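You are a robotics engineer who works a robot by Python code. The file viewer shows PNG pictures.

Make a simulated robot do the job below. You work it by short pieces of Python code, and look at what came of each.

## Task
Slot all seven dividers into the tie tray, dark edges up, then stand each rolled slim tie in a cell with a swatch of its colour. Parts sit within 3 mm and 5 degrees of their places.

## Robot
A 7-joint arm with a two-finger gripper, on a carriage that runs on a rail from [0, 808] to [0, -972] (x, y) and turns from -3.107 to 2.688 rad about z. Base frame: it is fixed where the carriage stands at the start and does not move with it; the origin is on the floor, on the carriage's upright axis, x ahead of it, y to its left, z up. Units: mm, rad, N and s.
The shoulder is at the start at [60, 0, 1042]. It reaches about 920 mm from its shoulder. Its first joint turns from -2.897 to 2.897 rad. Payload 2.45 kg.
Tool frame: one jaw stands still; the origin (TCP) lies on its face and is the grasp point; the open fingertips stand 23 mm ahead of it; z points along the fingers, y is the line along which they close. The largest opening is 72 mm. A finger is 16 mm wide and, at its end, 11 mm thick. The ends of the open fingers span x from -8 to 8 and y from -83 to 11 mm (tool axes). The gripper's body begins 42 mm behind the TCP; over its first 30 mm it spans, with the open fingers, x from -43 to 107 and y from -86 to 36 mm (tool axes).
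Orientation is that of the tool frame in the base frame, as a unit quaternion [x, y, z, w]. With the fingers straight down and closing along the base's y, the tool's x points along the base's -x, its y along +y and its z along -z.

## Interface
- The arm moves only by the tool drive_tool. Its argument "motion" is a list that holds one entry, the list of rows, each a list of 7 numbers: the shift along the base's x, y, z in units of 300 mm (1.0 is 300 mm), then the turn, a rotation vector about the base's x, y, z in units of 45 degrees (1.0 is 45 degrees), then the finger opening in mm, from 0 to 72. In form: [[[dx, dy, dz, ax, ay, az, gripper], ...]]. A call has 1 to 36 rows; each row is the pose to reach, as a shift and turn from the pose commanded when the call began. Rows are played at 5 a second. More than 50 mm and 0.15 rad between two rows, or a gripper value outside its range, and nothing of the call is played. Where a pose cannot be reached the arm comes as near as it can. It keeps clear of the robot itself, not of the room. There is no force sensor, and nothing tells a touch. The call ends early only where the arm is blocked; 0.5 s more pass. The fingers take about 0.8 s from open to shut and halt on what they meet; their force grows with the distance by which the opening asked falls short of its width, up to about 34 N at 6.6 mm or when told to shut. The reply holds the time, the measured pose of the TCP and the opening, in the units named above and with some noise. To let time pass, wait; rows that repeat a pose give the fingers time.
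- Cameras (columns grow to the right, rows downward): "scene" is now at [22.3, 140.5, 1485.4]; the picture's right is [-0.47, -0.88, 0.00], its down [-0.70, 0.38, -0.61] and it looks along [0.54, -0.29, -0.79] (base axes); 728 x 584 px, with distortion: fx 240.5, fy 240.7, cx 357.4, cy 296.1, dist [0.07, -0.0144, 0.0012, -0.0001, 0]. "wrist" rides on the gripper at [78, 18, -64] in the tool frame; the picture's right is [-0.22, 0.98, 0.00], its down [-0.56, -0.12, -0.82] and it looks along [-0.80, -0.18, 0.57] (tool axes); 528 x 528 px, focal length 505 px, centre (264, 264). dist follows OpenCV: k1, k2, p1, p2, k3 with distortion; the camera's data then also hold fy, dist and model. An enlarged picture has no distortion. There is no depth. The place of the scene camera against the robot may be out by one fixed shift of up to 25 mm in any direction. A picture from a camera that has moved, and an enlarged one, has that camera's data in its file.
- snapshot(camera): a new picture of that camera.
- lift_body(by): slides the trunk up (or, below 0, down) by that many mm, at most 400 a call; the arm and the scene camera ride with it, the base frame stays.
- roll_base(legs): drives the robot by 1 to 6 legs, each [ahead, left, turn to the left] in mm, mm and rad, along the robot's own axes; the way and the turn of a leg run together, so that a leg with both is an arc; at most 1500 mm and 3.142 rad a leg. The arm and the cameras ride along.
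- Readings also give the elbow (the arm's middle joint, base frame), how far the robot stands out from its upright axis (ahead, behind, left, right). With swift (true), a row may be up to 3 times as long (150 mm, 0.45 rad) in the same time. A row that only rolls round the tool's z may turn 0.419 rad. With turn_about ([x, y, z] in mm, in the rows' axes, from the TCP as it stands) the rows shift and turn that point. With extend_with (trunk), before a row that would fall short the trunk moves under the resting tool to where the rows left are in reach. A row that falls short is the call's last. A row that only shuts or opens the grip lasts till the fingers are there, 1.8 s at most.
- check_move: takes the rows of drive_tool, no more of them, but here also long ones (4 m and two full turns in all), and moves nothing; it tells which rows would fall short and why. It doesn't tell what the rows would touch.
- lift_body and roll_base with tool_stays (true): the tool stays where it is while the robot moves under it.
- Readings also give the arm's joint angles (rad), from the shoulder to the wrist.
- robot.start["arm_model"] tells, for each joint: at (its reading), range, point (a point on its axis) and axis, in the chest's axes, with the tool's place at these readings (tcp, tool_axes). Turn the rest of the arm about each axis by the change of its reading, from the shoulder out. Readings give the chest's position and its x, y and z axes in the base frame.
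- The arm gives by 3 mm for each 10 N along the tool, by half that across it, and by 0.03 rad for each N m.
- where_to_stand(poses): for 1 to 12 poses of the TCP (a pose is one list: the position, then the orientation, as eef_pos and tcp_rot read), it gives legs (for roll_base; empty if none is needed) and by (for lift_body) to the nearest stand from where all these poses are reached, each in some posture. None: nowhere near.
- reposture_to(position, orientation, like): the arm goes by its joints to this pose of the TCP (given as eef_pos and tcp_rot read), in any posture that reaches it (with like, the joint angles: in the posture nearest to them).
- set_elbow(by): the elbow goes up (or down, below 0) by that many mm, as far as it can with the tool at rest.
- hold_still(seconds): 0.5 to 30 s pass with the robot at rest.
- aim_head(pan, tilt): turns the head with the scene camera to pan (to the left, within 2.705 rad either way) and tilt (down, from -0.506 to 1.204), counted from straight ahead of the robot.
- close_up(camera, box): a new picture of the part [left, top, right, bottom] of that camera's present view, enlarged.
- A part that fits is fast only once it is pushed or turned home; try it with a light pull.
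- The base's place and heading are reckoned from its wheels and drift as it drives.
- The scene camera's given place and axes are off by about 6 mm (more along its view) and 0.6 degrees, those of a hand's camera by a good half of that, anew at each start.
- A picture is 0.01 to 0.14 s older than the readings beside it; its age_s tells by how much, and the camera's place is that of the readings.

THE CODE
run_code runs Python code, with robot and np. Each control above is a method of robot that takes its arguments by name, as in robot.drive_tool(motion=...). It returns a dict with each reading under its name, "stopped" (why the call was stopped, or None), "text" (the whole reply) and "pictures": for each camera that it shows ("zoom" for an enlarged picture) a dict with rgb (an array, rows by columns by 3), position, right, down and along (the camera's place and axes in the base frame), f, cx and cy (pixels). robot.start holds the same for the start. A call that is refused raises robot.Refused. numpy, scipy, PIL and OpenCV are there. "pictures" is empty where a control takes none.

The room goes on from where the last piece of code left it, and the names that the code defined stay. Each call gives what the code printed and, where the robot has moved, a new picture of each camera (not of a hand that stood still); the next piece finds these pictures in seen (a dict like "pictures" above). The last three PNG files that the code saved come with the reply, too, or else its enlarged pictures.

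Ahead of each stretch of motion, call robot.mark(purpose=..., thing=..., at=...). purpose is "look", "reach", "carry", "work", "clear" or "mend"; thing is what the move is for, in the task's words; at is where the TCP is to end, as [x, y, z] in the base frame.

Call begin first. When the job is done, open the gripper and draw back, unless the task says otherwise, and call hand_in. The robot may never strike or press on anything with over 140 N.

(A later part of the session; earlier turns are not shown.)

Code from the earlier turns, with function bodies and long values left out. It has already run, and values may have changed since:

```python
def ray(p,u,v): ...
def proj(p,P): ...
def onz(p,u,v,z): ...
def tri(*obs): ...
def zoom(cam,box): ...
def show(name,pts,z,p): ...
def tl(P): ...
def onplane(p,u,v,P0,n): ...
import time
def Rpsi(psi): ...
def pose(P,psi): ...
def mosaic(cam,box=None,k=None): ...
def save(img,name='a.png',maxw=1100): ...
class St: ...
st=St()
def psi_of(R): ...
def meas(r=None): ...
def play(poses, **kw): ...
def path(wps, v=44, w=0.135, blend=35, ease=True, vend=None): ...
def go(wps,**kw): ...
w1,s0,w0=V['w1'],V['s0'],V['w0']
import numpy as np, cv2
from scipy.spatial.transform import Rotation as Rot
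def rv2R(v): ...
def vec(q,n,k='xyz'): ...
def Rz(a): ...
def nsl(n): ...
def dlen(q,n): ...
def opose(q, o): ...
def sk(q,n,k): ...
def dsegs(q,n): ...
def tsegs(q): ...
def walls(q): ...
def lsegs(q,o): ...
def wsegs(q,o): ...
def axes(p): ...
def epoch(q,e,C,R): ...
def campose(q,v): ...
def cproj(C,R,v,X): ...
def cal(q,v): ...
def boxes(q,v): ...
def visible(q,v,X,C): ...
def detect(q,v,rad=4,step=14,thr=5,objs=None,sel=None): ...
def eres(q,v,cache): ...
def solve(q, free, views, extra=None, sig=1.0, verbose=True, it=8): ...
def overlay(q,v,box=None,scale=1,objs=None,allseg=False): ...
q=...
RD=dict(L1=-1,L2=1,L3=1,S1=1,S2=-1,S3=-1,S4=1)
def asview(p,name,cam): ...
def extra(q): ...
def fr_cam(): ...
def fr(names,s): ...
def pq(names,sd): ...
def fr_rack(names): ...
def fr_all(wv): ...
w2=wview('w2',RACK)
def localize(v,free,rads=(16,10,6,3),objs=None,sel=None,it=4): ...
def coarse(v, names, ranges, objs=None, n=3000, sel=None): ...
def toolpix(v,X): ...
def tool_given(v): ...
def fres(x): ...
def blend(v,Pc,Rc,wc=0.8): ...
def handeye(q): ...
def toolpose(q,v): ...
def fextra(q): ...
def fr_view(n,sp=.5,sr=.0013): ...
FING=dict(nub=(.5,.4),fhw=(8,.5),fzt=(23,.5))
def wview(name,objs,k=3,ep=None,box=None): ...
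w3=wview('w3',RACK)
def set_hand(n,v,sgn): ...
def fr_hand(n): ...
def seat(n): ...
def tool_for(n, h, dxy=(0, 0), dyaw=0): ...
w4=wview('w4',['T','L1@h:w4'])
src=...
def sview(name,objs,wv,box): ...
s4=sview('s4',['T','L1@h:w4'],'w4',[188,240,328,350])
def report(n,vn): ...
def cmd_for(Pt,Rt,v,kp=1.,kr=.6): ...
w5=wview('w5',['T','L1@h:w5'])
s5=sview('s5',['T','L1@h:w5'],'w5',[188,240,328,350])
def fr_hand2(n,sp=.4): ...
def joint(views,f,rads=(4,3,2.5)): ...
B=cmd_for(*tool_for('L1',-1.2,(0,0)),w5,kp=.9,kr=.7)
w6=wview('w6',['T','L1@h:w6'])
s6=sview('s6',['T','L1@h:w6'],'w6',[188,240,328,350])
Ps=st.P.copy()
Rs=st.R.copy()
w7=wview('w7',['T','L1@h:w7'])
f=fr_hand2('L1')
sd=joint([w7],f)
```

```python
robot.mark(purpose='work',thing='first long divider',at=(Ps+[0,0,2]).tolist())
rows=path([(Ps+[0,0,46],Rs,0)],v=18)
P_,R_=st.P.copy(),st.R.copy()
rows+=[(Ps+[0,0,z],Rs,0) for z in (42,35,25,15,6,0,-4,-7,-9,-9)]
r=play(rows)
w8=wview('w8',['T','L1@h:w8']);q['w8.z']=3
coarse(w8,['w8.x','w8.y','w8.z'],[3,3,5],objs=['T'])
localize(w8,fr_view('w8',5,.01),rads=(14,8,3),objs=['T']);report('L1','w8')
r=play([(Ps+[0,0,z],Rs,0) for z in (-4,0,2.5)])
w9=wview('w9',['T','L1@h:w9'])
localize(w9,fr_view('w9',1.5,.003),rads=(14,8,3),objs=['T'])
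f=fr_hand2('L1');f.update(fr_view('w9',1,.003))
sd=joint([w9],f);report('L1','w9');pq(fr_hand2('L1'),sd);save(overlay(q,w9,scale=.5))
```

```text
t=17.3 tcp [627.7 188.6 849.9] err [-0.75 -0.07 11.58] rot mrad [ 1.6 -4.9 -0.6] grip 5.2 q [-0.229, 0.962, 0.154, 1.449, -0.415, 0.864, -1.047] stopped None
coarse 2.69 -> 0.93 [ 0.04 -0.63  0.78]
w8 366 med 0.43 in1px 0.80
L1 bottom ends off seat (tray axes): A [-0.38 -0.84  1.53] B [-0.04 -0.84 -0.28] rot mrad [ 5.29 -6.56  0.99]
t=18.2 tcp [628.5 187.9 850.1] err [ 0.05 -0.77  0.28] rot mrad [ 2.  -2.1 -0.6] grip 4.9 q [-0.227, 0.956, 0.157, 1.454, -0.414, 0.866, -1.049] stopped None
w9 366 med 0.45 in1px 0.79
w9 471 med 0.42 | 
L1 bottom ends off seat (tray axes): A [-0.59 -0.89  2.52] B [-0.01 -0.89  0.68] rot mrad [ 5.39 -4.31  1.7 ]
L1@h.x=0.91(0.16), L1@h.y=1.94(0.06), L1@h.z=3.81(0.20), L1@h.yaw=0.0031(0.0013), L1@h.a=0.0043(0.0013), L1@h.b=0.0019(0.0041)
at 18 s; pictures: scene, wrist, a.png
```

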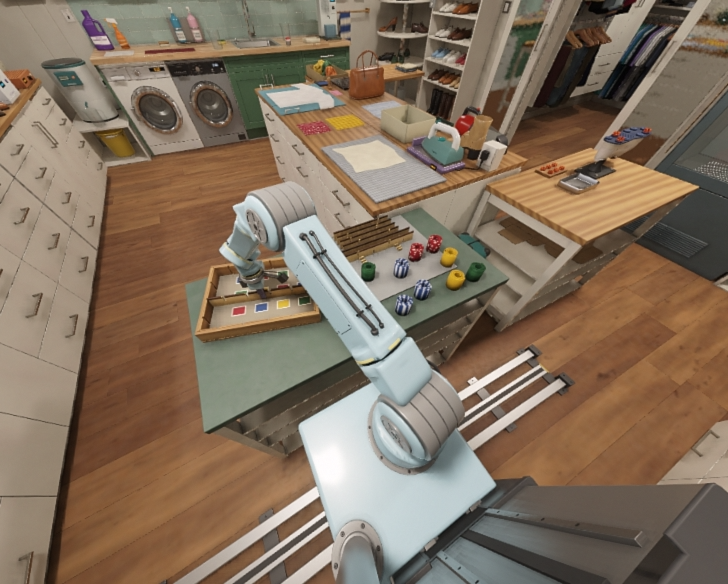

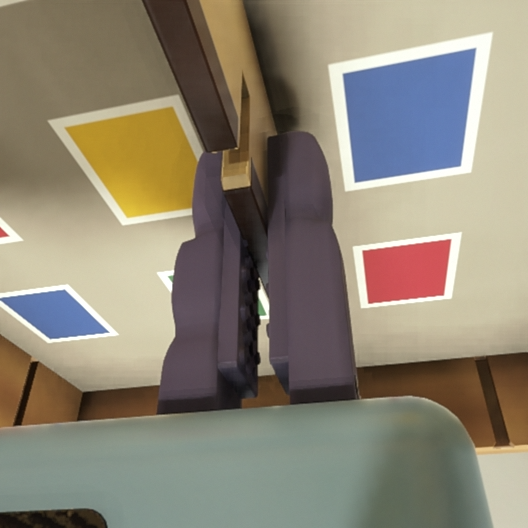

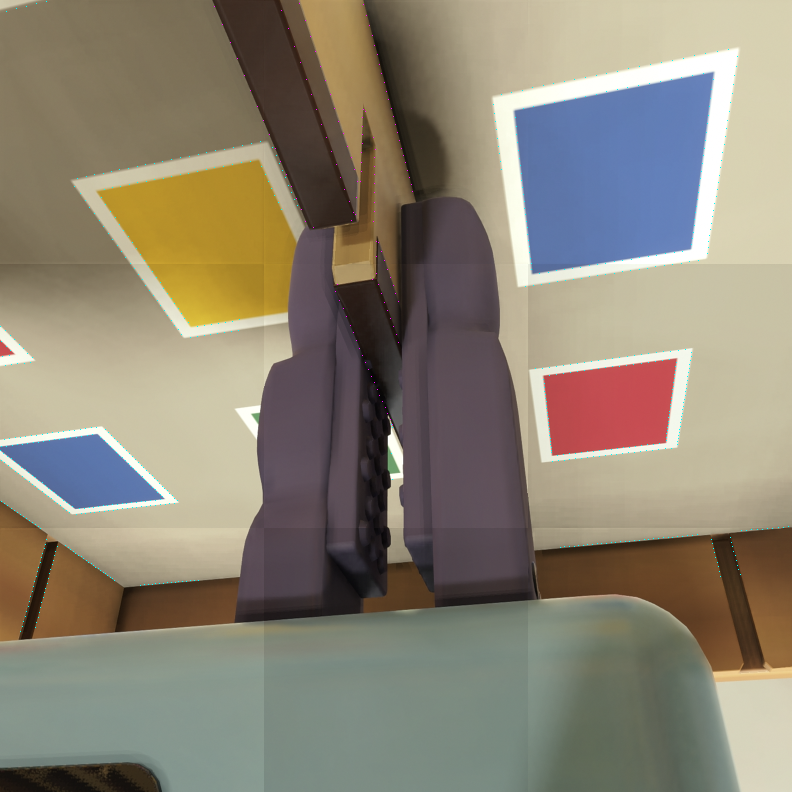

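```python
PT,RT=opose(q,'T')
def release_rows(back=1.8,g=13):
    P,R=st.P.copy(),st.R.copy()
    return [(P,R,g)]
robot.mark(purpose='carry',thing='first long divider',at=(Ps+[0,0,1.5]).tolist())
r=play([(Ps+RT@[0,.6,0.3],Rs,0),(Ps+RT@[0,.6,0.3],Rs,0)])
def clear(up=48,g=12,back=2.):
    P,R=st.P.copy(),st.R.copy()
    robot.mark(purpose='clear',thing=st.thing,at=(P+[0,0,up]).tolist())
    r=play([(P,R,g)])
    return P+R[:,1]*back,R
def grasp_pose(n,psi,s=0,depth=3,tilt=0):
    P,R=opose(q,n+'@rack');Rt=Rpsi(psi)
    if tilt: Rt=Rot.from_euler('y',-tilt,degrees=True).as_matrix()@Rt
    return P+R@[s,0,-depth]+Rt[:,1]*2.1,Rt
st.thing='first long divider'
Pb,Rb=clear()
G,RG=grasp_pose('S1',90,6);G=G-[.3,-.3,.6]
robot.mark(purpose='reach',thing='first short divider',at=G.tolist())
a=RG[:,1]
rows=path([(Pb+[0,0,4],Rb,12),(Pb+[0,0,70],Rb,12),(G+a*3+[0,0,72],RG,12),(G+a*2.5+[0,0,34],RG,12)],blend=30)
rows+=[(G+a*2.4+[0,0,24],RG,12),(G+a*2.2+[0,0,12],RG,12),(G+a*1.5+[0,0,4],RG,12),(G,RG,12),(G,RG,0)]
print(len(rows),[np.round(x[0]-Pb,1).tolist() for x in rows[:4]],[np.round(x[0]-G,1).tolist() for x in rows[-9:-4]])
r=play(rows)
rest=[n+'@rack' for n in ('L2','L3','S2','S3','S4')]
def after_grasp(n,vn,rest,sgn,rng=2.5):
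    v=wview(vn,rest)
    if rest:
        coarse(v,[vn+'.x',vn+'.y',vn+'.z'],[rng]*3,objs=rest)
        localize(v,fr_view(vn,rng/2,.002),rads=(6,4,3),objs=rest)
    set_hand(n,v,sgn);q[n+'@h.y']=2.0;o=n+'@h:'+vn;v['objs']=rest+[o]
    print('expected in hand',vec(q,n+'@h'))
    f=fr_hand(n);f[n+'@h.x']=(q[n+'@h.x'],.5);f[n+'@h.z']=(q[n+'@h.z'],.3)
    sd=localize(v,f,rads=(8,5,3),objs=[o]);pq(f,sd);print(vec(q,vn),vec(q,vn,'abc')*1e3)
    save(overlay(q,v,[0,0,1300,1200],scale=.65),'a.png',1200);return v
w10=after_grasp('S1','w10',rest,-1)
```

```text
t=18.7 tcp [629.3 188.4 849. ] err [ 0.68 -0.85  1.38] rot mrad [ 2.  -2.1 -0.6] grip 4.9 q [-0.229, 0.96, 0.155, 1.45, -0.415, 0.867, -1.049] stopped None
t=19.3 tcp [628.9 189.3 849.6] err [0.28 0.05 1.98] rot mrad [-0.3  1.1  1. ] grip 12.2 q [-0.232, 0.963, 0.152, 1.445, -0.419, 0.876, -1.049] stopped None
21 [[0.0, 0.0, 16.3], [0.1, -0.8, 49.1], [3.8, -22.0, 69.5], [10.8, -62.8, 70.2]] [[-10.8, 45.2, 71.9], [-4.1, 6.8, 69.0], [-2.7, 0.0, 48.0], [-2.5, 0.0, 34.0], [-2.4, 0.0, 24.0]]
t=24.4 tcp [ 712.9 -289.5  848.4] err [0.41 0.76 1.21] rot mrad [ 1.4 -1.4  1.4] grip 4.8 q [0.482, 1.293, 0.218, 0.679, -0.625, 1.4, -2.306] stopped None
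coarse 1.91 -> 1.06 [-0.15 -0.14 -0.47]
w10 239 med 0.52 in1px 0.76
expected in hand [6.47 2.   3.05]
w10 32 med 0.20 in1px 0.84
S1@h.x=6.34(0.23), S1@h.y=1.96(0.07), S1@h.z=3.19(0.21), S1@h.yaw=3.1415(0.0014), S1@h.a=-0.0050(0.0015), S1@h.b=-0.0003(0.0036)
[-0.33 -0.25 -0.53] [ 0.61 -1.8  -0.36]
at 24 s; pictures: scene, wrist, a.png
```

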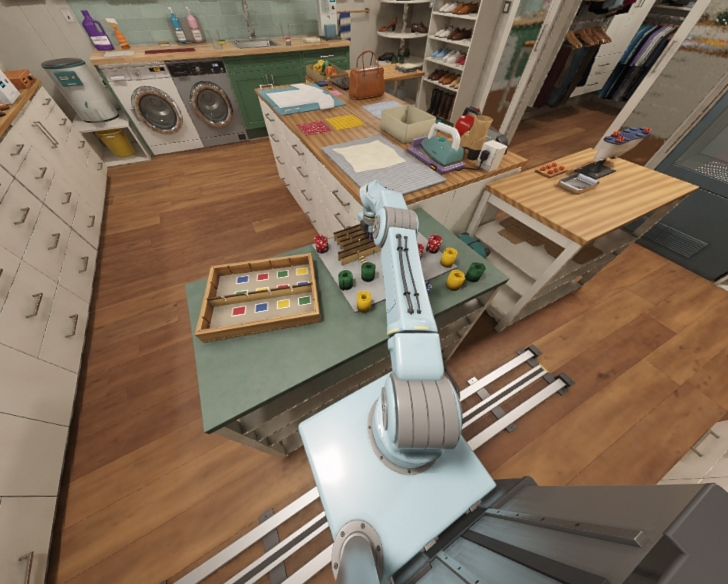

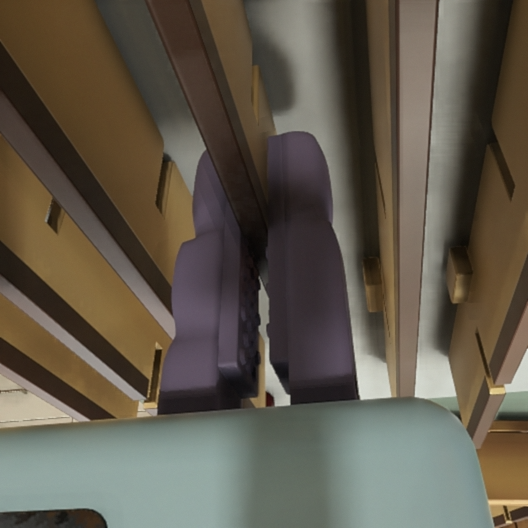

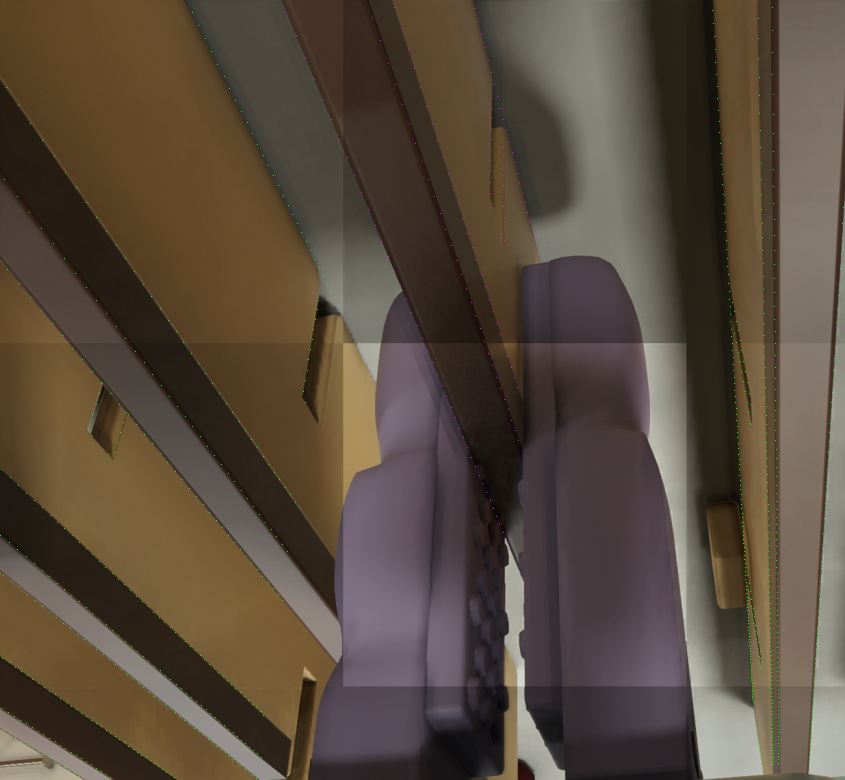

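```python
def set_seat(n):
    s,yaw=seat(n);q.update({n+'@tray.x':s[0],n+'@tray.y':s[1],n+'@tray.z':0,n+'@tray.yaw':yaw,n+'@tray.a':0,n+'@tray.b':0})
def fr_seat(n,z=.05):
    s,yaw=seat(n);b=n+'@tray';return {b+'.x':(s[0],.3 if n[0]=='L' else 1),b+'.y':(s[1],1 if n[0]=='L' else .3),b+'.yaw':(yaw,.002),b+'.a':(0,.015),b+'.z':(0,z),b+'.b':(0,z/150)}
def rep_seat(names):
    for n in names:
        s,yaw=seat(n);b=n+'@tray';print(n,'off',vec(q,b)-s,'yaw/roll/pitch mrad',np.round(np.array([q[b+'.yaw']-yaw,q[b+'.a'],q[b+'.b']])*1e3,1))
set_seat('L1')
s10=sview('s10',['T','L1@tray'],None,[188,240,328,350]);s10['caps']=[]
f=fr_seat('L1');f.update(fr_view('s10',.1,.0003));sd=joint([s10],f);rep_seat(['L1']);print(vec(q,'s10'),vec(q,'s10','abc')*1e3)
# let the swatch layers have their own heights, and the body its own thickness
src=src.replace("for hx,hy in ((q['six']/2,q['siy']/2),(q['sox']/2,q['soy']/2)):","for hx,hy,sz in ((q['six']/2,q['siy']/2,q['sz2']),(q['sox']/2,q['soy']/2,q['sz'])):").replace("S.append((x+e*hx,y-hy+1.5,q['sz'],x+e*hx,y+hy-1.5,q['sz']));S.append((x-hx+1.5,y+e*hy,q['sz'],x+hx-1.5,y+e*hy,q['sz']))","S.append((x+e*hx,y-hy+1.5,sz,x+e*hx,y+hy-1.5,sz));S.append((x-hx+1.5,y+e*hy,sz,x+hx-1.5,y+e*hy,sz))")
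src=src.replace("""    for w in (-t,t):
        for e in (-L,L)""","""    for w in (-q['tb']/2,q['tb']/2):
        for e in (-L,L)""")
src=src.replace("x=(j-.5)*p+q['sx'];y=(i-2)*p+q['sy']","x=(j-.5)*p+q['sx']+(j==2)*q['sx2'];y=(i-2)*p+q['sy']+(i==0)*q['sy2']")
open('vis.py','w').write(src); exec(src)
q.update(sz2=.4,tb=4.9,sx2=0,sy2=0)
q.update({'L1@h.x':.6,'L1@h.y':2.02,'L1@h.z':3.4,'L1@h.yaw':.003,'L1@h.a':.0034,'L1@h.b':0})
VS=[w0,w1,w2,w3,w4,w5,w6,w10,s0,s4,s5,s6,s10]
for v in VS: v['det']=detect(q,v,rad=3 if v['cam']=='wrist' else 2.5,step=20)
free=fr_all([v['name'] for v in VS if v['cam']=='wrist']);free.update(FING);free.update(fr_hand('L1'));free.update(fr_hand('S1'));free.update(fr_seat('L1'))
free.update(fr_view('w6',1.5,.003))
for n in ('s4','s5','s6','s10'): free.update(fr_view(n,.1,.0003))
for k in ('gd','wt'): free.pop(k)
free.update(fr(['sz','sz2','tb','sx2','sy2'],1))
t=time.time();sd=solve(q,free,VS,extra=fextra,it=10);print(time.time()-t)
pq([k for k in free if '@rack' not in k and not (k[0] in 'ws' and k[1].isdigit())],sd);report('L1','w6');rep_seat(['L1'])
save(overlay(q,s10,scale=1.2),'a.png',1300)
```

```text
s10 468 med 0.08 | 
L1 off [0.45 0.2  0.01] yaw/roll/pitch mrad [-0.1  3.5  0. ]
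[ 0.    0.   -0.01] [-0.05 -0.02 -0.02]
w0 383 med 0.07 | w1 498 med 0.14 | w2 203 med 0.31 | w3 120 med 0.22 | w4 412 med 0.23 | w5 450 med 0.21 | w6 421 med 0.27 | w10 163 med 0.39 | s0 748 med 0.07 | s4 179 med 0.10 | s5 168 med 0.10 | s6 143 med 0.05 | s10 385 med 0.05 | extra rms 0.45
16.343488454818726
wrist.x=-2.15(0.21), scene.x=0.54(0.81), wrist.y=-1.86(0.37), scene.y=0.55(0.54), wrist.z=-3.19(0.61), scene.z=-13.50(0.81), wrist.a=-0.0013(0.0005), scene.a=0.0067(0.0004), wrist.b=0.0030(0.0007), scene.b=-0.0022(0.0007), wrist.c=0.0012(0.0007), scene.c=-0.0007(0.0006), p=72.96(0.06), a0=50.00(0.13), a1=73.94(0.15), t=5.16(0.01), b=6.88(0.02), H=43.94(0.24), sw=6.00(2.00), mw=8.96(0.05), sd=22.45(2.00), six=30.15(0.03), siy=37.87(0.04), sox=36.44(0.04), soy=44.42(0.04), gw=5.89(0.04), zl=43.57(0.05), zw=42.37(0.12), c0=46.53(0.06), c1=70.34(0.10), zr=850.79(0.57), T.x=633.87(0.39), T.y=198.55(0.49), T.z=809.29(0.58), T.yaw=-0.2893(0.0008), sx=-0.16(0.04), sy=0.05(0.09), nub=0.71(0.21), fhw=8.02(0.25), fzt=22.99(0.44), L1@h.x=0.68(0.46), L1@h.y=1.99(0.22), L1@h.z=3.43(0.53), L1@h.yaw=0.0026(0.0010), L1@h.a=0.0113(0.0022), L1@h.b=-0.0001(0.0012), S1@h.x=6.34(1.50), S1@h.y=2.02(0.23), S1@h.z=3.03(0.57), S1@h.yaw=3.1417(0.0016), S1@h.a=-0.0074(0.0050), S1@h.b=-0.0001(0.0038), L1@tray.x=0.03(0.22), L1@tray.y=-11.51(0.20), L1@tray.yaw=-1.5711(0.0009), L1@tray.a=0.0020(0.0135), L1@tray.z=0.00(0.05), L1@tray.b=0.0000(0.0003), sz=-0.20(0.06), sz2=-0.16(0.06), tb=4.78(0.49), sx2=0.03(0.03), sy2=-0.12(0.14)
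L1 bottom ends off seat (tray axes): A [ 0.58 -0.21  0.11] B [ 0.6  -0.21 -0.12] rot mrad [  0.66 -12.47   0.06]
L1 off [0.03 0.46 0.  ] yaw/roll/pitch mrad [-0.3  2.   0. ]
at 24 s; pictures: a.png
```

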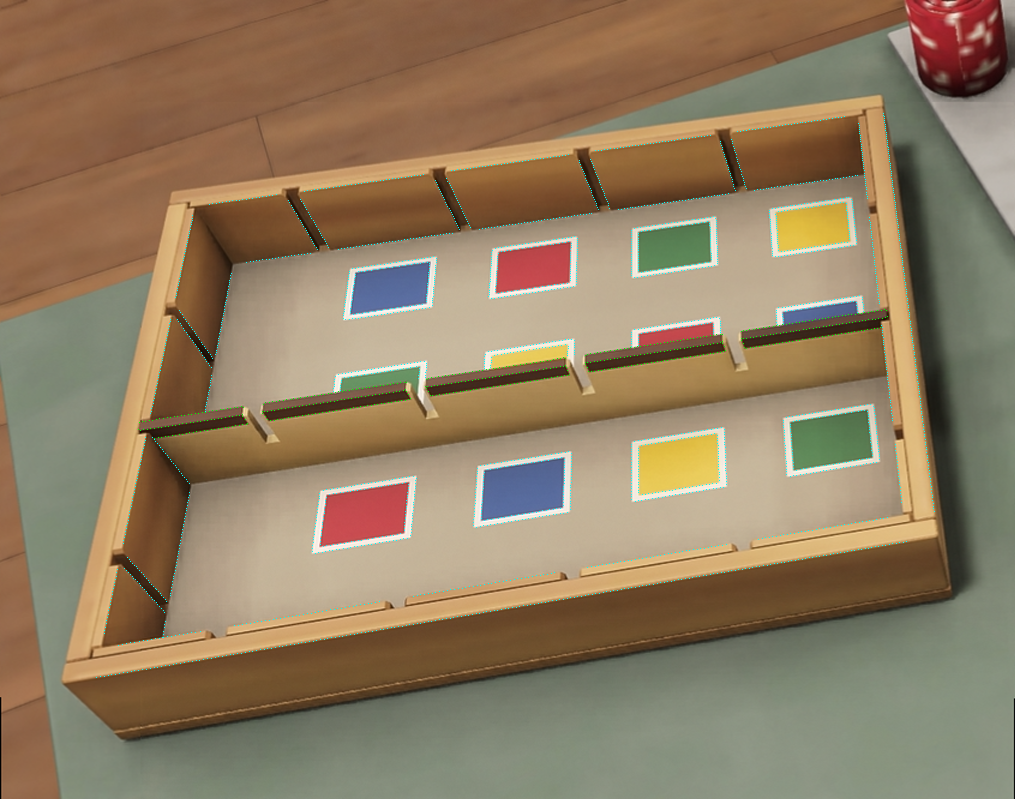

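```python
src=src.replace("B.append((P,R,[-L,-q['t']/2,-q['H']],[L,q['t']/2,0]))","B.append((P,R,[-L,-q['tb']/2,-q['H']],[L,q['tb']/2,0]))")
open('vis.py','w').write(src); exec(src)
q['tb']=4.95;q['L1@h.a']=.003;q['S1@h.a']=-.003
for v in VS: v['det']=detect(q,v,rad=3 if v['cam']=='wrist' else 2.5,step=20)
sd=solve(q,free,VS,extra=fextra,it=10)
pq([k for k in free if '@rack' not in k and not (k[0] in 'ws' and k[1].isdigit())],sd);report('L1','w6');rep_seat(['L1'])
print([ (n,vec(q,n+'@rack')[:2]) for n in RD])
Ph,Rh=tool_for('S1',q['zl']+8);print(Ph,psi_of(Rh))
P0=st.P.copy()
rows=path([(P0+[0,0,88],st.R,0),(Ph+[0,-25,32],Rh,0),(Ph,Rh,0)],blend=36)
print(len(rows),[(np.round(x[0]-P0,1).tolist(),round(psi_of(x[1]),1)) for x in rows[:6]],[(np.round(x[0]-Ph,1).tolist(),round(psi_of(x[1]),1)) for x in rows[-5:]])
```

```text
w0 398 med 0.08 | w1 529 med 0.15 | w2 275 med 0.29 | w3 174 med 0.41 | w4 438 med 0.24 | w5 464 med 0.21 | w6 447 med 0.30 | w10 268 med 0.33 | s0 798 med 0.08 | s4 198 med 0.10 | s5 189 med 0.10 | s6 162 med 0.05 | s10 412 med 0.04 | extra rms 0.47
wrist.x=-2.12(0.21), scene.x=0.74(0.78), wrist.y=-1.82(0.37), scene.y=0.51(0.54), wrist.z=-3.38(0.58), scene.z=-13.54(0.79), wrist.a=-0.0014(0.0005), scene.a=0.0068(0.0004), wrist.b=0.0029(0.0007), scene.b=-0.0023(0.0007), wrist.c=0.0011(0.0007), scene.c=-0.0007(0.0006), p=72.95(0.06), a0=49.93(0.10), a1=73.90(0.12), t=5.19(0.01), b=6.84(0.02), H=43.81(0.07), sw=6.06(0.04), mw=8.94(0.05), sd=22.49(0.08), six=30.15(0.03), siy=37.86(0.04), sox=36.43(0.03), soy=44.41(0.04), gw=5.89(0.04), zl=43.56(0.05), zw=42.36(0.12), c0=46.52(0.06), c1=70.34(0.10), zr=850.89(0.56), T.x=633.78(0.39), T.y=198.45(0.48), T.z=809.44(0.57), T.yaw=-0.2892(0.0008), sx=-0.17(0.03), sy=0.06(0.09), nub=0.71(0.21), fhw=8.03(0.25), fzt=22.99(0.44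), L1@h.x=0.70(0.43), L1@h.y=1.98(0.22), L1@h.z=3.45(0.52), L1@h.yaw=0.0021(0.0010), L1@h.a=0.0040(0.0011), L1@h.b=-0.0003(0.0011), S1@h.x=6.10(0.50), S1@h.y=2.02(0.23), S1@h.z=2.98(0.56), S1@h.yaw=3.1422(0.0017), S1@h.a=-0.0032(0.0020), S1@h.b=-0.0010(0.0037), L1@tray.x=0.12(0.13), L1@tray.y=-11.52(0.16), L1@tray.yaw=-1.5712(0.0008), L1@tray.a=0.0022(0.0052), L1@tray.z=0.00(0.05), L1@tray.b=0.0000(0.0003), sz=-0.20(0.05), sz2=-0.16(0.06), tb=5.03(0.04), sx2=0.03(0.03), sy2=-0.13(0.14)
L1 bottom ends off seat (tray axes): A [ 0.39 -0.08  0.08] B [ 0.25 -0.08 -0.1 ] rot mrad [ 0.53 -5.14 -0.41]
L1 off [0.12 0.46 0.  ] yaw/roll/pitch mrad [-0.4  2.2  0. ]
[('L1', array([ 625.01, -296.52])), ('L2', array([ 655.06, -296.5 ])), ('L3', array([ 685.05, -296.46])), ('S1', array([ 715.04, -296.47])), ('S2', array([ 745.06, -296.34])), ('S3', array([ 775.08, -296.37])), ('S4', array([ 805.  , -296.36]))]
[682.9  300.12 901.83] -16.604861622025282
19 [([0.0, 0.0, 17.1], np.float64(90.0)), ([0.0, 0.0, 51.3], np.float64(90.0)), ([-0.6, 11.4, 81.7], np.float64(87.8)), ([-2.4, 45.5, 87.9], np.float64(81.4)), ([-4.5, 85.3, 87.8], np.float64(73.9)), ([-6.5, 125.1, 87.7], np.float64(66.4))] [([4.3, -106.7, 32.2], np.float64(-1.2)), ([2.2, -66.8, 32.1], np.float64(-8.7)), ([0.3, -28.3, 28.8], np.float64(-15.5)), ([0.0, -8.8, 11.2], np.float64(-16.6)), ([0.0, 0.0, 0.0], np.float64(-16.6))]
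at 24 s; pictures: none, as the robot has not moved
```

```python
st.thing='first short divider';placed=['L1@tray']
robot.mark(purpose='carry',thing=st.thing,at=tool_for('S1',0)[0].tolist())
r=play(rows)
def hover_measure(n,k,rng=2.5,scene=True,box=[188,240,328,350],show=True):
    wn='w%d'%k;o=n+'@h:'+wn;v=wview(wn,['T']+placed+[o])
    coarse(v,[wn+'.x',wn+'.y',wn+'.z'],[rng]*3,objs=['T']+placed)
    localize(v,fr_view(wn,rng,.004),rads=(8,5,3),objs=['T']+placed)
    f=fr_hand2(n,.3);f.update(fr_view(wn,rng,.004));vs=[v]
    if scene:
        s=sview('s%d'%k,['T']+placed+[o],wn,box);f.update(fr_view(s['name'],.2,.0003));vs.append(s)
    sd=joint(vs,f);pq(fr_hand2(n),sd);report(n,wn)
    P,R=toolpose(q,v);print('true-cmd',P-st.P,Rot.from_matrix(R@st.R.T).as_rotvec()*1e3)
    if scene: print('scene shift',vec(q,s['name']),vec(q,s['name'],'abc')*1e3)
    if show: save(overlay(q,s,scale=1.0) if scene else overlay(q,v,scale=.55),'a.png',1300)
    return v
w11=hover_measure('S1',11,box=[188,225,308,350])
```

```text
t=28.7 tcp [682.6 300.3 902.9] err [-0.3   0.18  1.07] rot mrad [ 0.6 -0.6 -1.3] grip 4.8 q [-0.522, 1.122, -0.19, 0.887, -0.19, 1.351, 0.267] stopped None
coarse 2.78 -> 0.68 [0.23 0.78 0.62]
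w11 305 med 0.33 in1px 0.82
w11 370 med 0.35 | s11 65 med 0.16 | 
S1@h.x=6.34(0.17), S1@h.y=1.99(0.06), S1@h.z=3.04(0.18), S1@h.yaw=3.1428(0.0010), S1@h.a=-0.0015(0.0012), S1@h.b=-0.0005(0.0025)
S1 bottom ends off seat (tray axes): A [-0.29  0.88 52.57] B [-0.3   0.91 52.76] rot mrad [ 1.04 -0.68  0.13]
true-cmd [0.15 0.8  1.06] [-0.96 -0.91 -0.49]
scene shift [-0.01 -0.03 -0.  ] [-0.07  0.   -0.02]
at 29 s; pictures: scene, wrist, a.png
```

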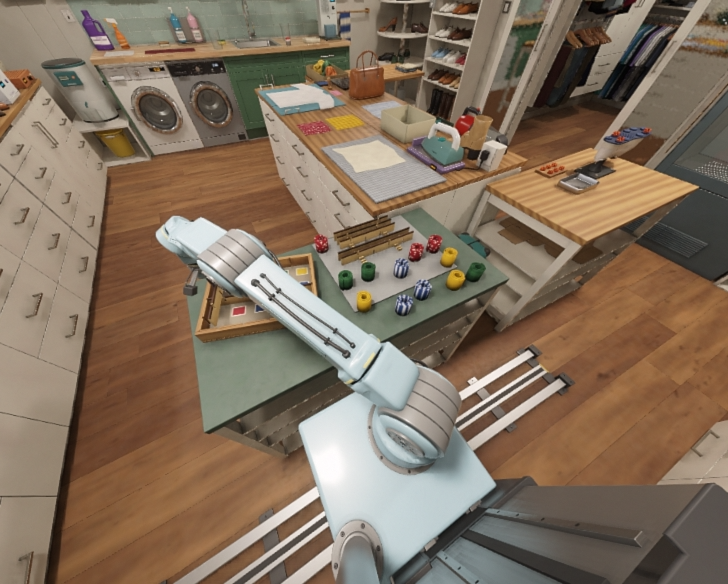

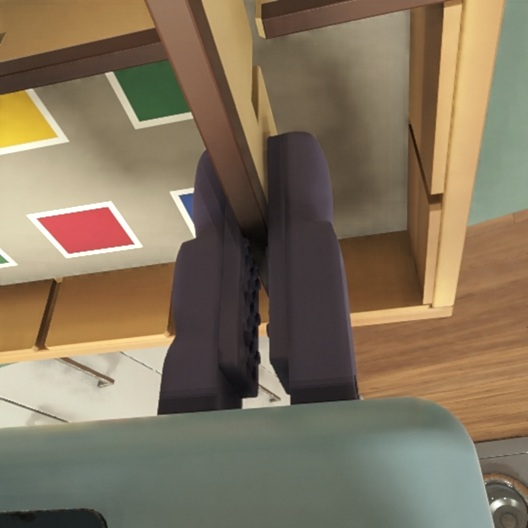

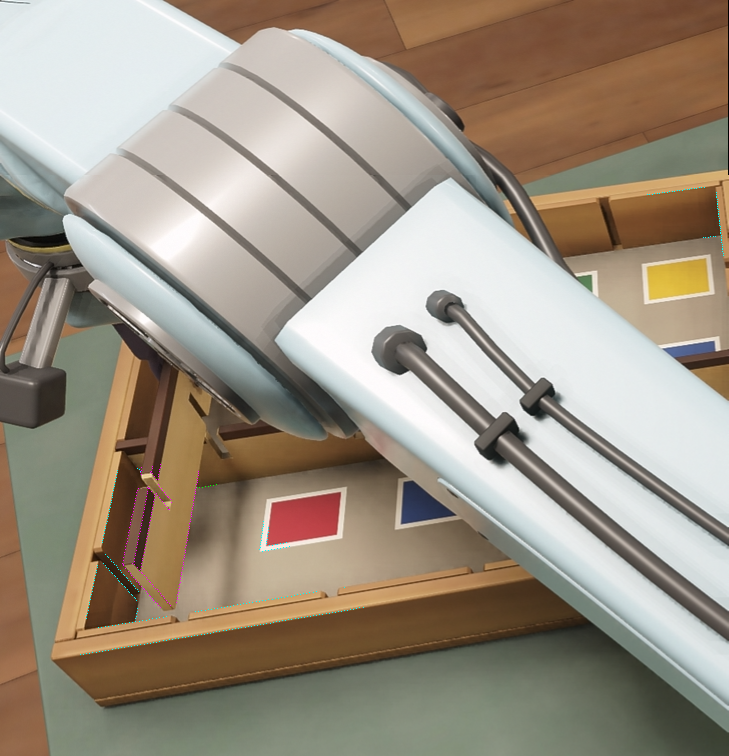

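```python
def insert(n,v,dxy=(0,0),kp=.85,kr=.5):
    q[n+'@h.b']*=.5
    c=lambda h: cmd_for(*tool_for(n,h,dxy),v,kp=kp,kr=kr)
    e0=(toolpose(q,v)[0]-v['cmd'][0])[2]
    zl=q['zl']
    r=play([(*c(h),0) for h in (zl+5,zl+2,zl-1,zl-5,zl-9)])
    Pm,Rm=meas();e=Rot.from_matrix(Rm@st.R.T).as_rotvec()
    if r['stopped'] or (Pm-st.P)[2]>3.2 or np.linalg.norm(e)>.014: print('RESISTANCE');return False
    r=play([(*c(h),0) for h in (29,23,18,11,4,0,-2)])
    Pm,Rm=meas()
    return not r['stopped'] and (Pm-st.P)[2]<5
print(insert('S1',w11,(0,.2)))
w12=hover_measure('S1',12,scene=False)
```

```text
t=30.0 tcp [683.4 299.4 884.2] err [ 0.35 -0.12  0.32] rot mrad [ 2.  -0.9 -1. ] grip 4.8 q [-0.518, 1.145, -0.185, 0.895, -0.176, 1.312, 0.279] stopped None
t=31.6 tcp [683.3 300.  850.2] err [0.25 0.48 2.88] rot mrad [ 2.  -0.9 -1. ] grip 4.8 q [-0.517, 1.194, -0.176, 0.899, -0.154, 1.246, 0.3] stopped None
True
coarse 3.48 -> 0.94 [-0.44 -0.03  1.06]
w12 293 med 0.48 in1px 0.78
w12 330 med 0.44 | 
S1@h.x=6.45(0.26), S1@h.y=1.96(0.07), S1@h.z=3.12(0.21), S1@h.yaw=3.1417(0.0016), S1@h.a=-0.0015(0.0016), S1@h.b=-0.0002(0.0057)
S1 bottom ends off seat (tray axes): A [-0.08  0.27  0.  ] B [-0.08 -0.3  -0.21] rot mrad [ 0.45  0.81 -2.1 ]
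true-cmd [0.12 0.4  2.7 ] [ 0.19  0.18 -1.31]
at 32 s; pictures: scene, wrist, a.png
```

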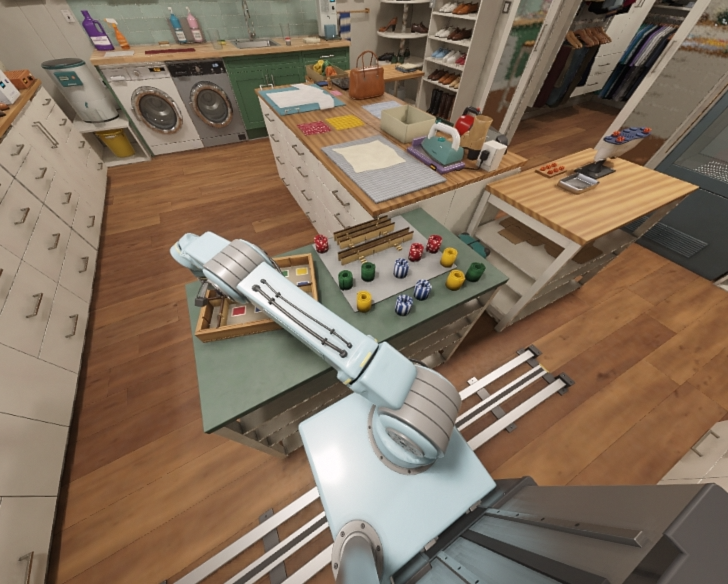

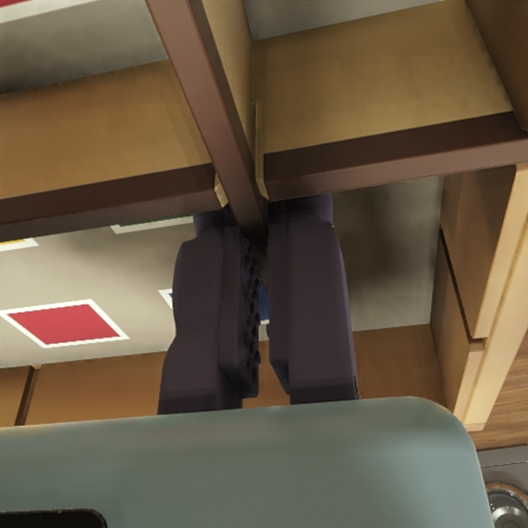

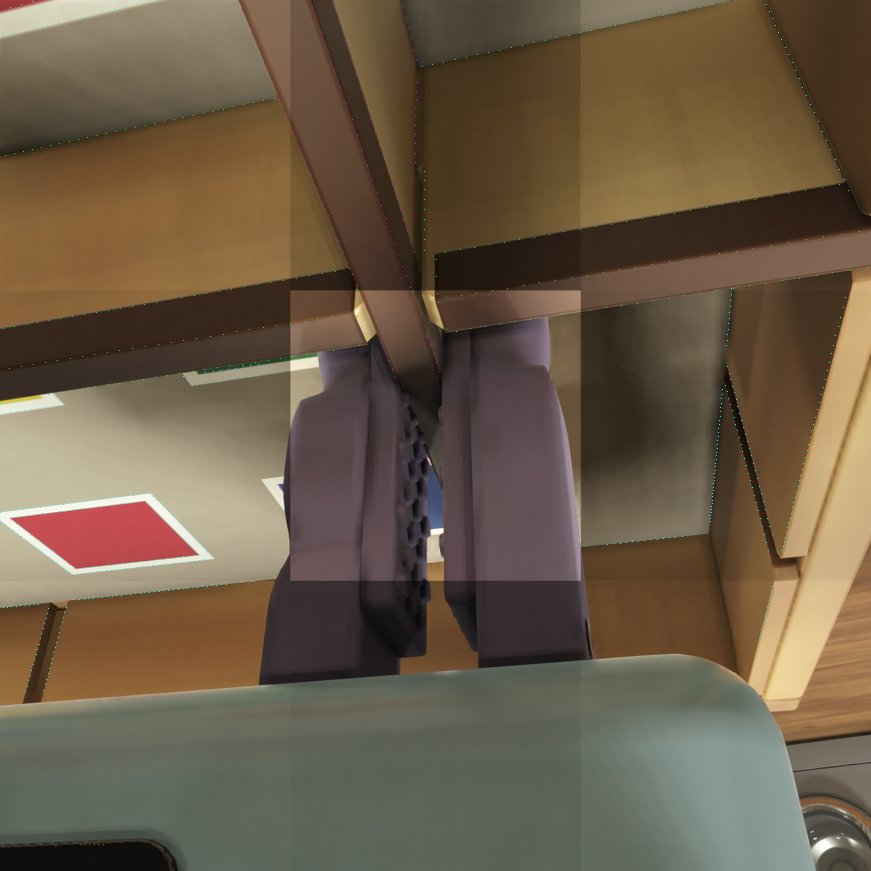

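```python
def mark_seated(n,vn):
    P,R=opose(q,n+'@h:'+vn);PT,RT=opose(q,'T');set_seat(n);d=RT.T@(P-PT);q[n+'@tray.x']=d[0];q[n+'@tray.y']=d[1];placed.append(n+'@tray')
mark_seated('S1','w12')
def roll(dy):
    c0=np.array(st.last['chest position']);A0=np.array(st.last['chest axes']).T
    r=robot.roll_base(legs=[[0,dy,0]]);st.last=r
    c1=np.array(r['chest position']);A1=np.array(r['chest axes']).T;D=Rot.from_matrix(A1@A0.T).as_matrix()
    st.P=c1+D@(st.P-c0);st.R=D@st.R
    Pm,Rm=meas();print('t',r['time_s'],'base',r['robot x, y, heading'],c1,A1[:,0],'err',Pm-st.P,Rot.from_matrix(Rm@st.R.T).as_rotvec()*1e3,r['stopped'])
    old=st.ep;st.ep='e%d'%(int(old[1:])+1)
    for k in ('x','y','z','yaw'): q[st.ep+'.'+k]=q.get(old+'.'+k,0.)
    return r
Pb,Rb=clear()
r=go([(Pb+[0,0,4],Rb,12),(Pb+[0,0,60],Rb,12)],v=30)
robot.mark(purpose='reach',thing='second short divider',at=grasp_pose('S3',-90,6)[0].tolist())
r=roll(-230)
```

```text
t=32.4 tcp [683.5 299.6 848.2] err [0.45 0.08 0.88] rot mrad [ 2.  -0.9 -1. ] grip 11.6 q [-0.517, 1.196, -0.176, 0.901, -0.154, 1.244, 0.302] stopped None
t=33.5 tcp [683.2 301.3 907.1] err [-0.42 -0.14 -0.22] rot mrad [ 2.  -0.9 -1. ] grip 11.6 q [-0.52, 1.119, -0.188, 0.878, -0.197, 1.365, 0.264] stopped None
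t 35.4 base [-0.1, -227.8, -0.008] [  -0.6 -228.5 1041.4] [ 1. -0.  0.] err [ 1.26 -2.18  1.08] [ 2.   -0.85  0.43] None
at 35 s; pictures: scene, wrist
```

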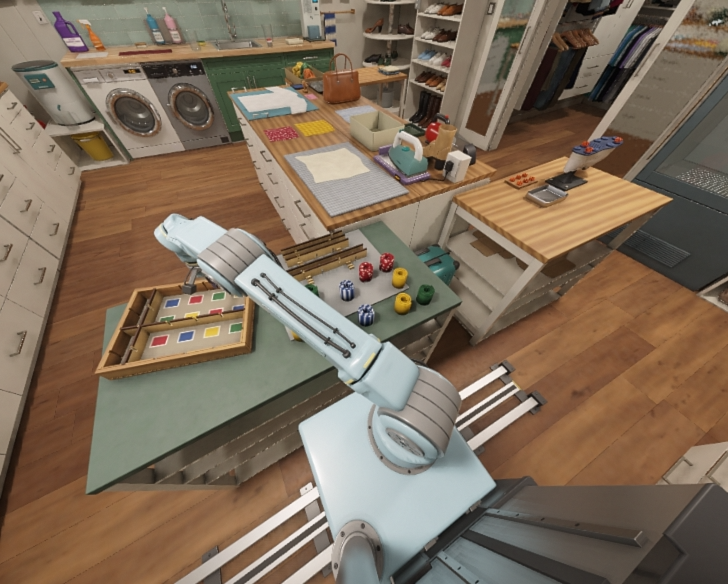

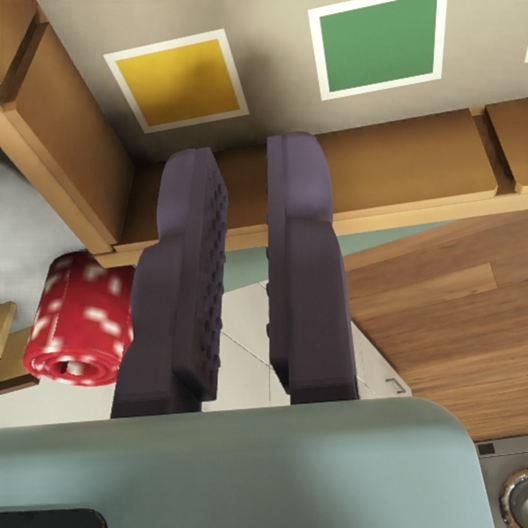

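```python
print(r['text'])
rack=[n+'@rack' for n in ('L2','L3','S2','S3','S4')]
def autobox(objs,pad=4):
    p=robot.snapshot(camera='scene')['pictures']['scene']
    X=np.vstack([wsegs(q,o).reshape(-1,3) for o in objs]);u=proj(p,X+[0,0,13.])
    return [int(u[:,0].min()-pad-4),int(u[:,1].min()-pad-4),int(u[:,0].max()+pad+4),int(u[:,1].max()+pad+4)]
def rebase(k):
    e=st.ep;b=autobox(['T']+rack);s=sview('s%d'%k,['T']+placed+rack,None,b)
    coarse(s,[e+'.x',e+'.y',e+'.yaw'],[5,8,.012])
    f={e+'.x':(0,10),e+'.y':(0,20),e+'.z':(0,.5),e+'.yaw':(0,.02)};f.update(fr_view(s['name'],.05,.0003))
    sd=joint([s],f,rads=(4,2.5));pq(f,sd);print('scene pos',s['position'],s['right'].tolist());return s
s13=rebase(13)
w13=wview('w13',['T']+placed)
coarse(w13,['w13.x','w13.y','w13.z'],[3]*3);localize(w13,fr_view('w13',2,.004),rads=(8,5,3));print(vec(q,'w13'),vec(q,'w13','abc')*1e3)
save(overlay(q,s13,scale=.8),'a.png',1400)
```

```text
time_s: 35.4
eef_pos: [685.4, 71.4, 907.9]
tcp_rot: [0.145, 0.989, 0.002, 0.0]
gripper_width: 11.6
joint angles: [-0.52, 1.121, -0.188, 0.878, -0.197, 1.365, 0.264]
elbow: [395.8, -44.3, 1185.6]
trunk travel left (down, up): [-525.0, 65.0]
robot x, y, heading: [-0.1, -227.8, -0.008]
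stands out: [734.0, 228.0, 1247.0, 953.0]
chest position: [-0.6, -228.5, 1041.4]
chest axes: [[1.0, -0.0014, 0.0], [0.0014, 1.0, 0.0], [0.0, 0.0, 1.0]]
head pan, tilt: [-0.492, 0.916]
coarse 0.54 -> 0.49 [ 0.11  0.14 -0.  ]
s13 806 med 0.13 | 
e1.x=0.01(0.18), e1.y=0.03(0.27), e1.z=0.24(0.20), e1.yaw=-0.0002(0.0004), s13.x=0.00(0.05), s13.y=0.00(0.05), s13.z=0.00(0.05), s13.a=0.0001(0.0002), s13.b=0.0001(0.0002), s13.c=-0.0000(0.0003)
scene pos [  22.4  -88.  1485.4] [-0.4738, -0.8806, 0.0]
coarse 2.77 -> 0.65 [-0.58 -0.19  0.2 ]
w13 265 med 0.24 in1px 0.84
[-0.22 -0.36  0.65] [0.69 2.95 0.8 ]
at 35 s; pictures: a.png
```

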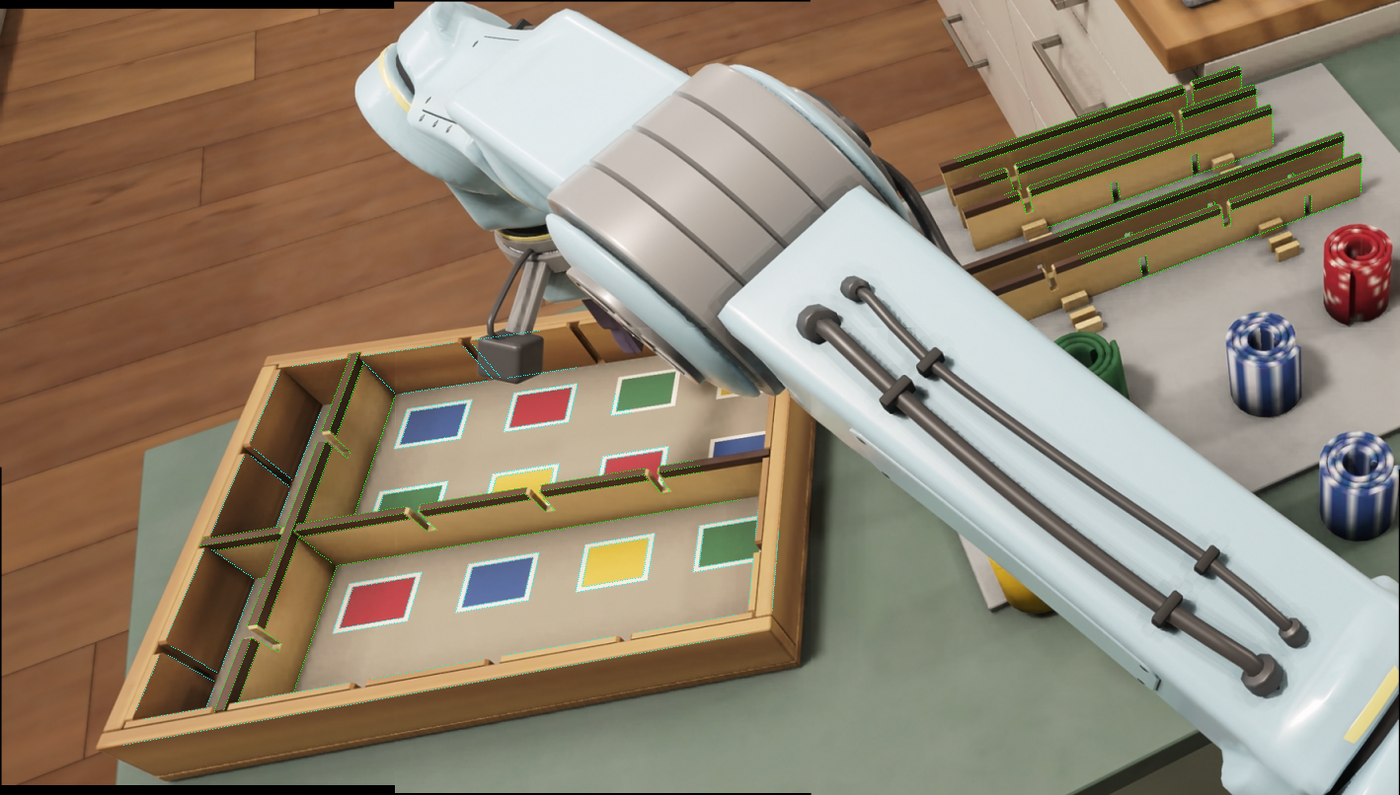

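```python
for k in ('x','y','z','yaw'): q['e1.'+k]=0
st.P=st.P+[-.2,-.4,.3]
print('true-cmd',toolpose(q,w13)[0]-st.P)
def check(poses):
    rows=[];prev=np.zeros(3)
    for P,R,g in poses[:36]:
        rv=Rot.from_matrix(R@st.R.T).as_rotvec();n=np.linalg.norm(rv)
        if n>1e-9:
            alt=rv*(n-2*np.pi)/n
            if np.linalg.norm(alt-prev)<np.linalg.norm(rv-prev): rv=alt
        prev=rv;rows.append([*((np.array(P)-st.P)/300).tolist(),*(rv/(np.pi/4)).tolist(),float(g)])
    t=robot.check_move(motion=[rows])['text']
    if 'every row' not in t: print(t)
    return 'every row' in t
G,RG=grasp_pose('S3',-90,6);a=RG[:,1];st.thing='second short divider'
rows=path([(G+a*2.5+[0,25,62],RG,12),(G+a*2.5+[0,0,36],RG,12)],blend=30)
print([np.round(x[0]-G,1).tolist() for x in rows[-5:]])
if check(rows):
    r=play(rows)
    w14=wview('w14',rack)
    coarse(w14,['w14.x','w14.y','w14.z'],[3]*3);localize(w14,fr_view('w14',2,.004),rads=(6,4,3))
    P,R=toolpose(q,w14);print('true-cmd',P-st.P,Rot.from_matrix(R@st.R.T).as_rotvec()*1e3);save(overlay(q,w14,scale=.5))
```

```text
true-cmd [ 0.17 -1.52  0.62]
[[-17.1, 96.7, 61.4], [-7.8, 62.7, 61.7], [0.9, 29.1, 60.1], [2.5, 9.3, 45.7], [2.5, 0.0, 36.0]]
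t=39.0 tcp [ 779.7 -302.5  885.1] err [ 0.05 -0.13  1.21] rot mrad [2.8 0.  2.8] grip 11.6 q [0.002, 1.321, -0.436, 0.532, -0.037, 1.593, 0.869] stopped None
coarse 2.29 -> 1.23 [ 0.53 -0.12  0.39]
w14 247 med 0.51 in1px 0.77
true-cmd [ 0.81 -0.71  0.51] [1.91 1.55 3.96]
at 39 s; pictures: scene, wrist, a.png
```

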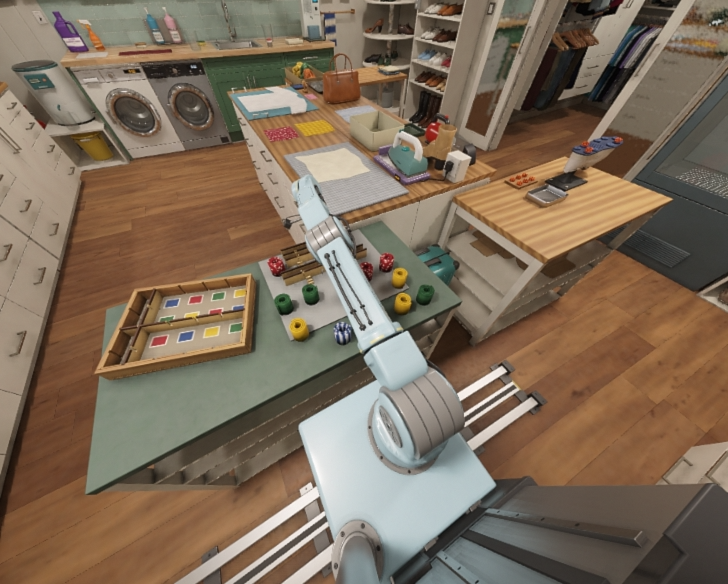

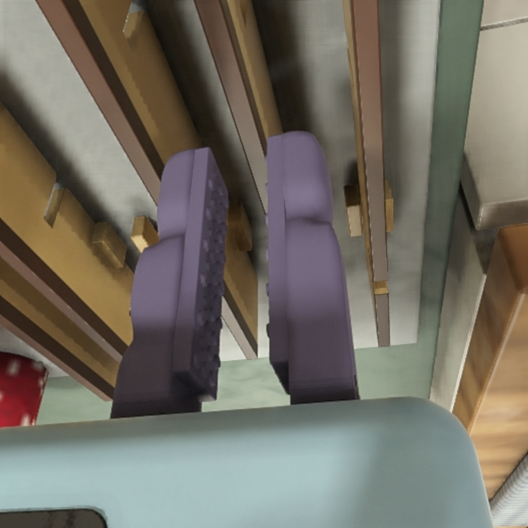

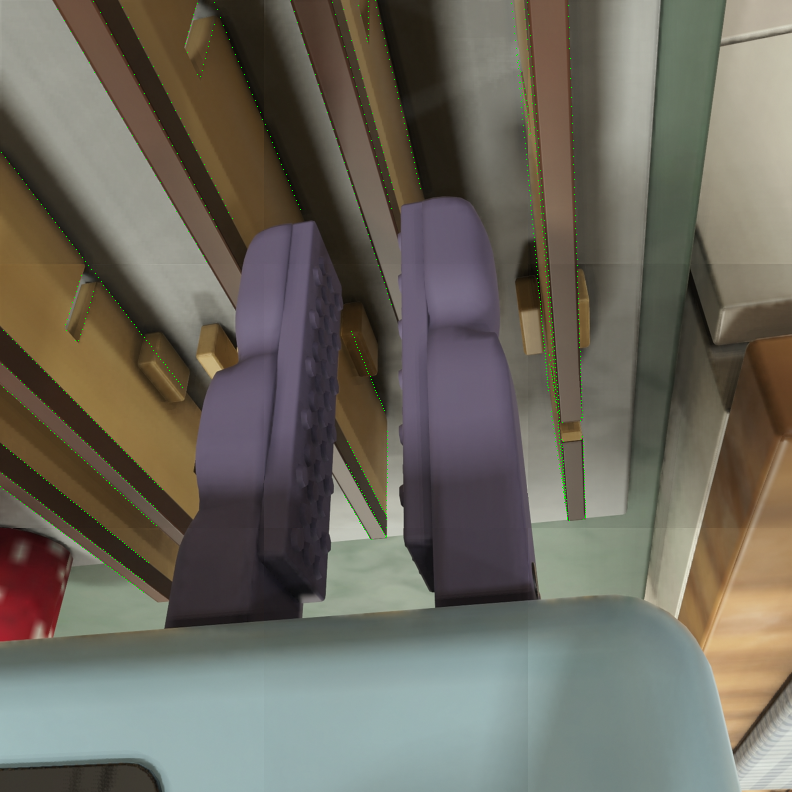

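```python
def descend_rows(G,RG,g=12):
    a=RG[:,1];u=-RG[:,2]
    return [(G+a*2.4+u*27,RG,g),(G+a*2.2+u*14,RG,g),(G+a*1.5+u*4,RG,g),(G,RG,g),(G,RG,0)]
Gc,Rc=cmd_for(G,RG,w14,kp=.8,kr=.5)
r=play(descend_rows(Gc,Rc))
rack.remove('S3@rack')
w15=after_grasp('S3','w15',rack,-1)
def carry_rows(n,up=86,pre=(0,-25,32),h=8):
    Ph,Rh=tool_for(n,q['zl']+h);Ph=Ph-[0,0,.5];P0=st.P.copy()
    return path([(P0+[0,0,up],st.R,0),(Ph+pre,Rh,0),(Ph,Rh,0)],blend=36)
rows=carry_rows('S3');print(check(rows),len(rows),[(np.round(x[0]-st.P,1).tolist(),round(psi_of(x[1]),1)) for x in rows[:5]])
```

```text
t=40.9 tcp [ 777.3 -302.2  848.8] err [ 0.8  -0.39  1.32] rot mrad [2.4 2.2 4.8] grip 4.9 q [-0.003, 1.349, -0.421, 0.585, 0.0, 1.496, 0.897] stopped None
coarse 2.99 -> 1.4 [ 0.46 -0.58  0.2 ]
w15 162 med 0.61 in1px 0.68
expected in hand [6.39 2.   2.69]
w15 36 med 0.26 in1px 1.00
S3@h.x=6.19(0.22), S3@h.y=1.97(0.07), S3@h.z=2.75(0.20), S3@h.yaw=3.1400(0.0013), S3@h.a=-0.0016(0.0014), S3@h.b=-0.0010(0.0035)
[ 0.46 -0.5   0.21] [0.65 1.17 0.94]
True 16 [([0.0, 0.0, 16.5], np.float64(-90.1)), ([0.0, 0.0, 49.4], np.float64(-90.1)), ([-3.4, 10.9, 79.1], np.float64(-88.3)), ([-13.5, 43.6, 86.0], np.float64(-82.8)), ([-25.6, 82.9, 86.0], np.float64(-76.2))]
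at 41 s; pictures: scene, wrist, a.png
```

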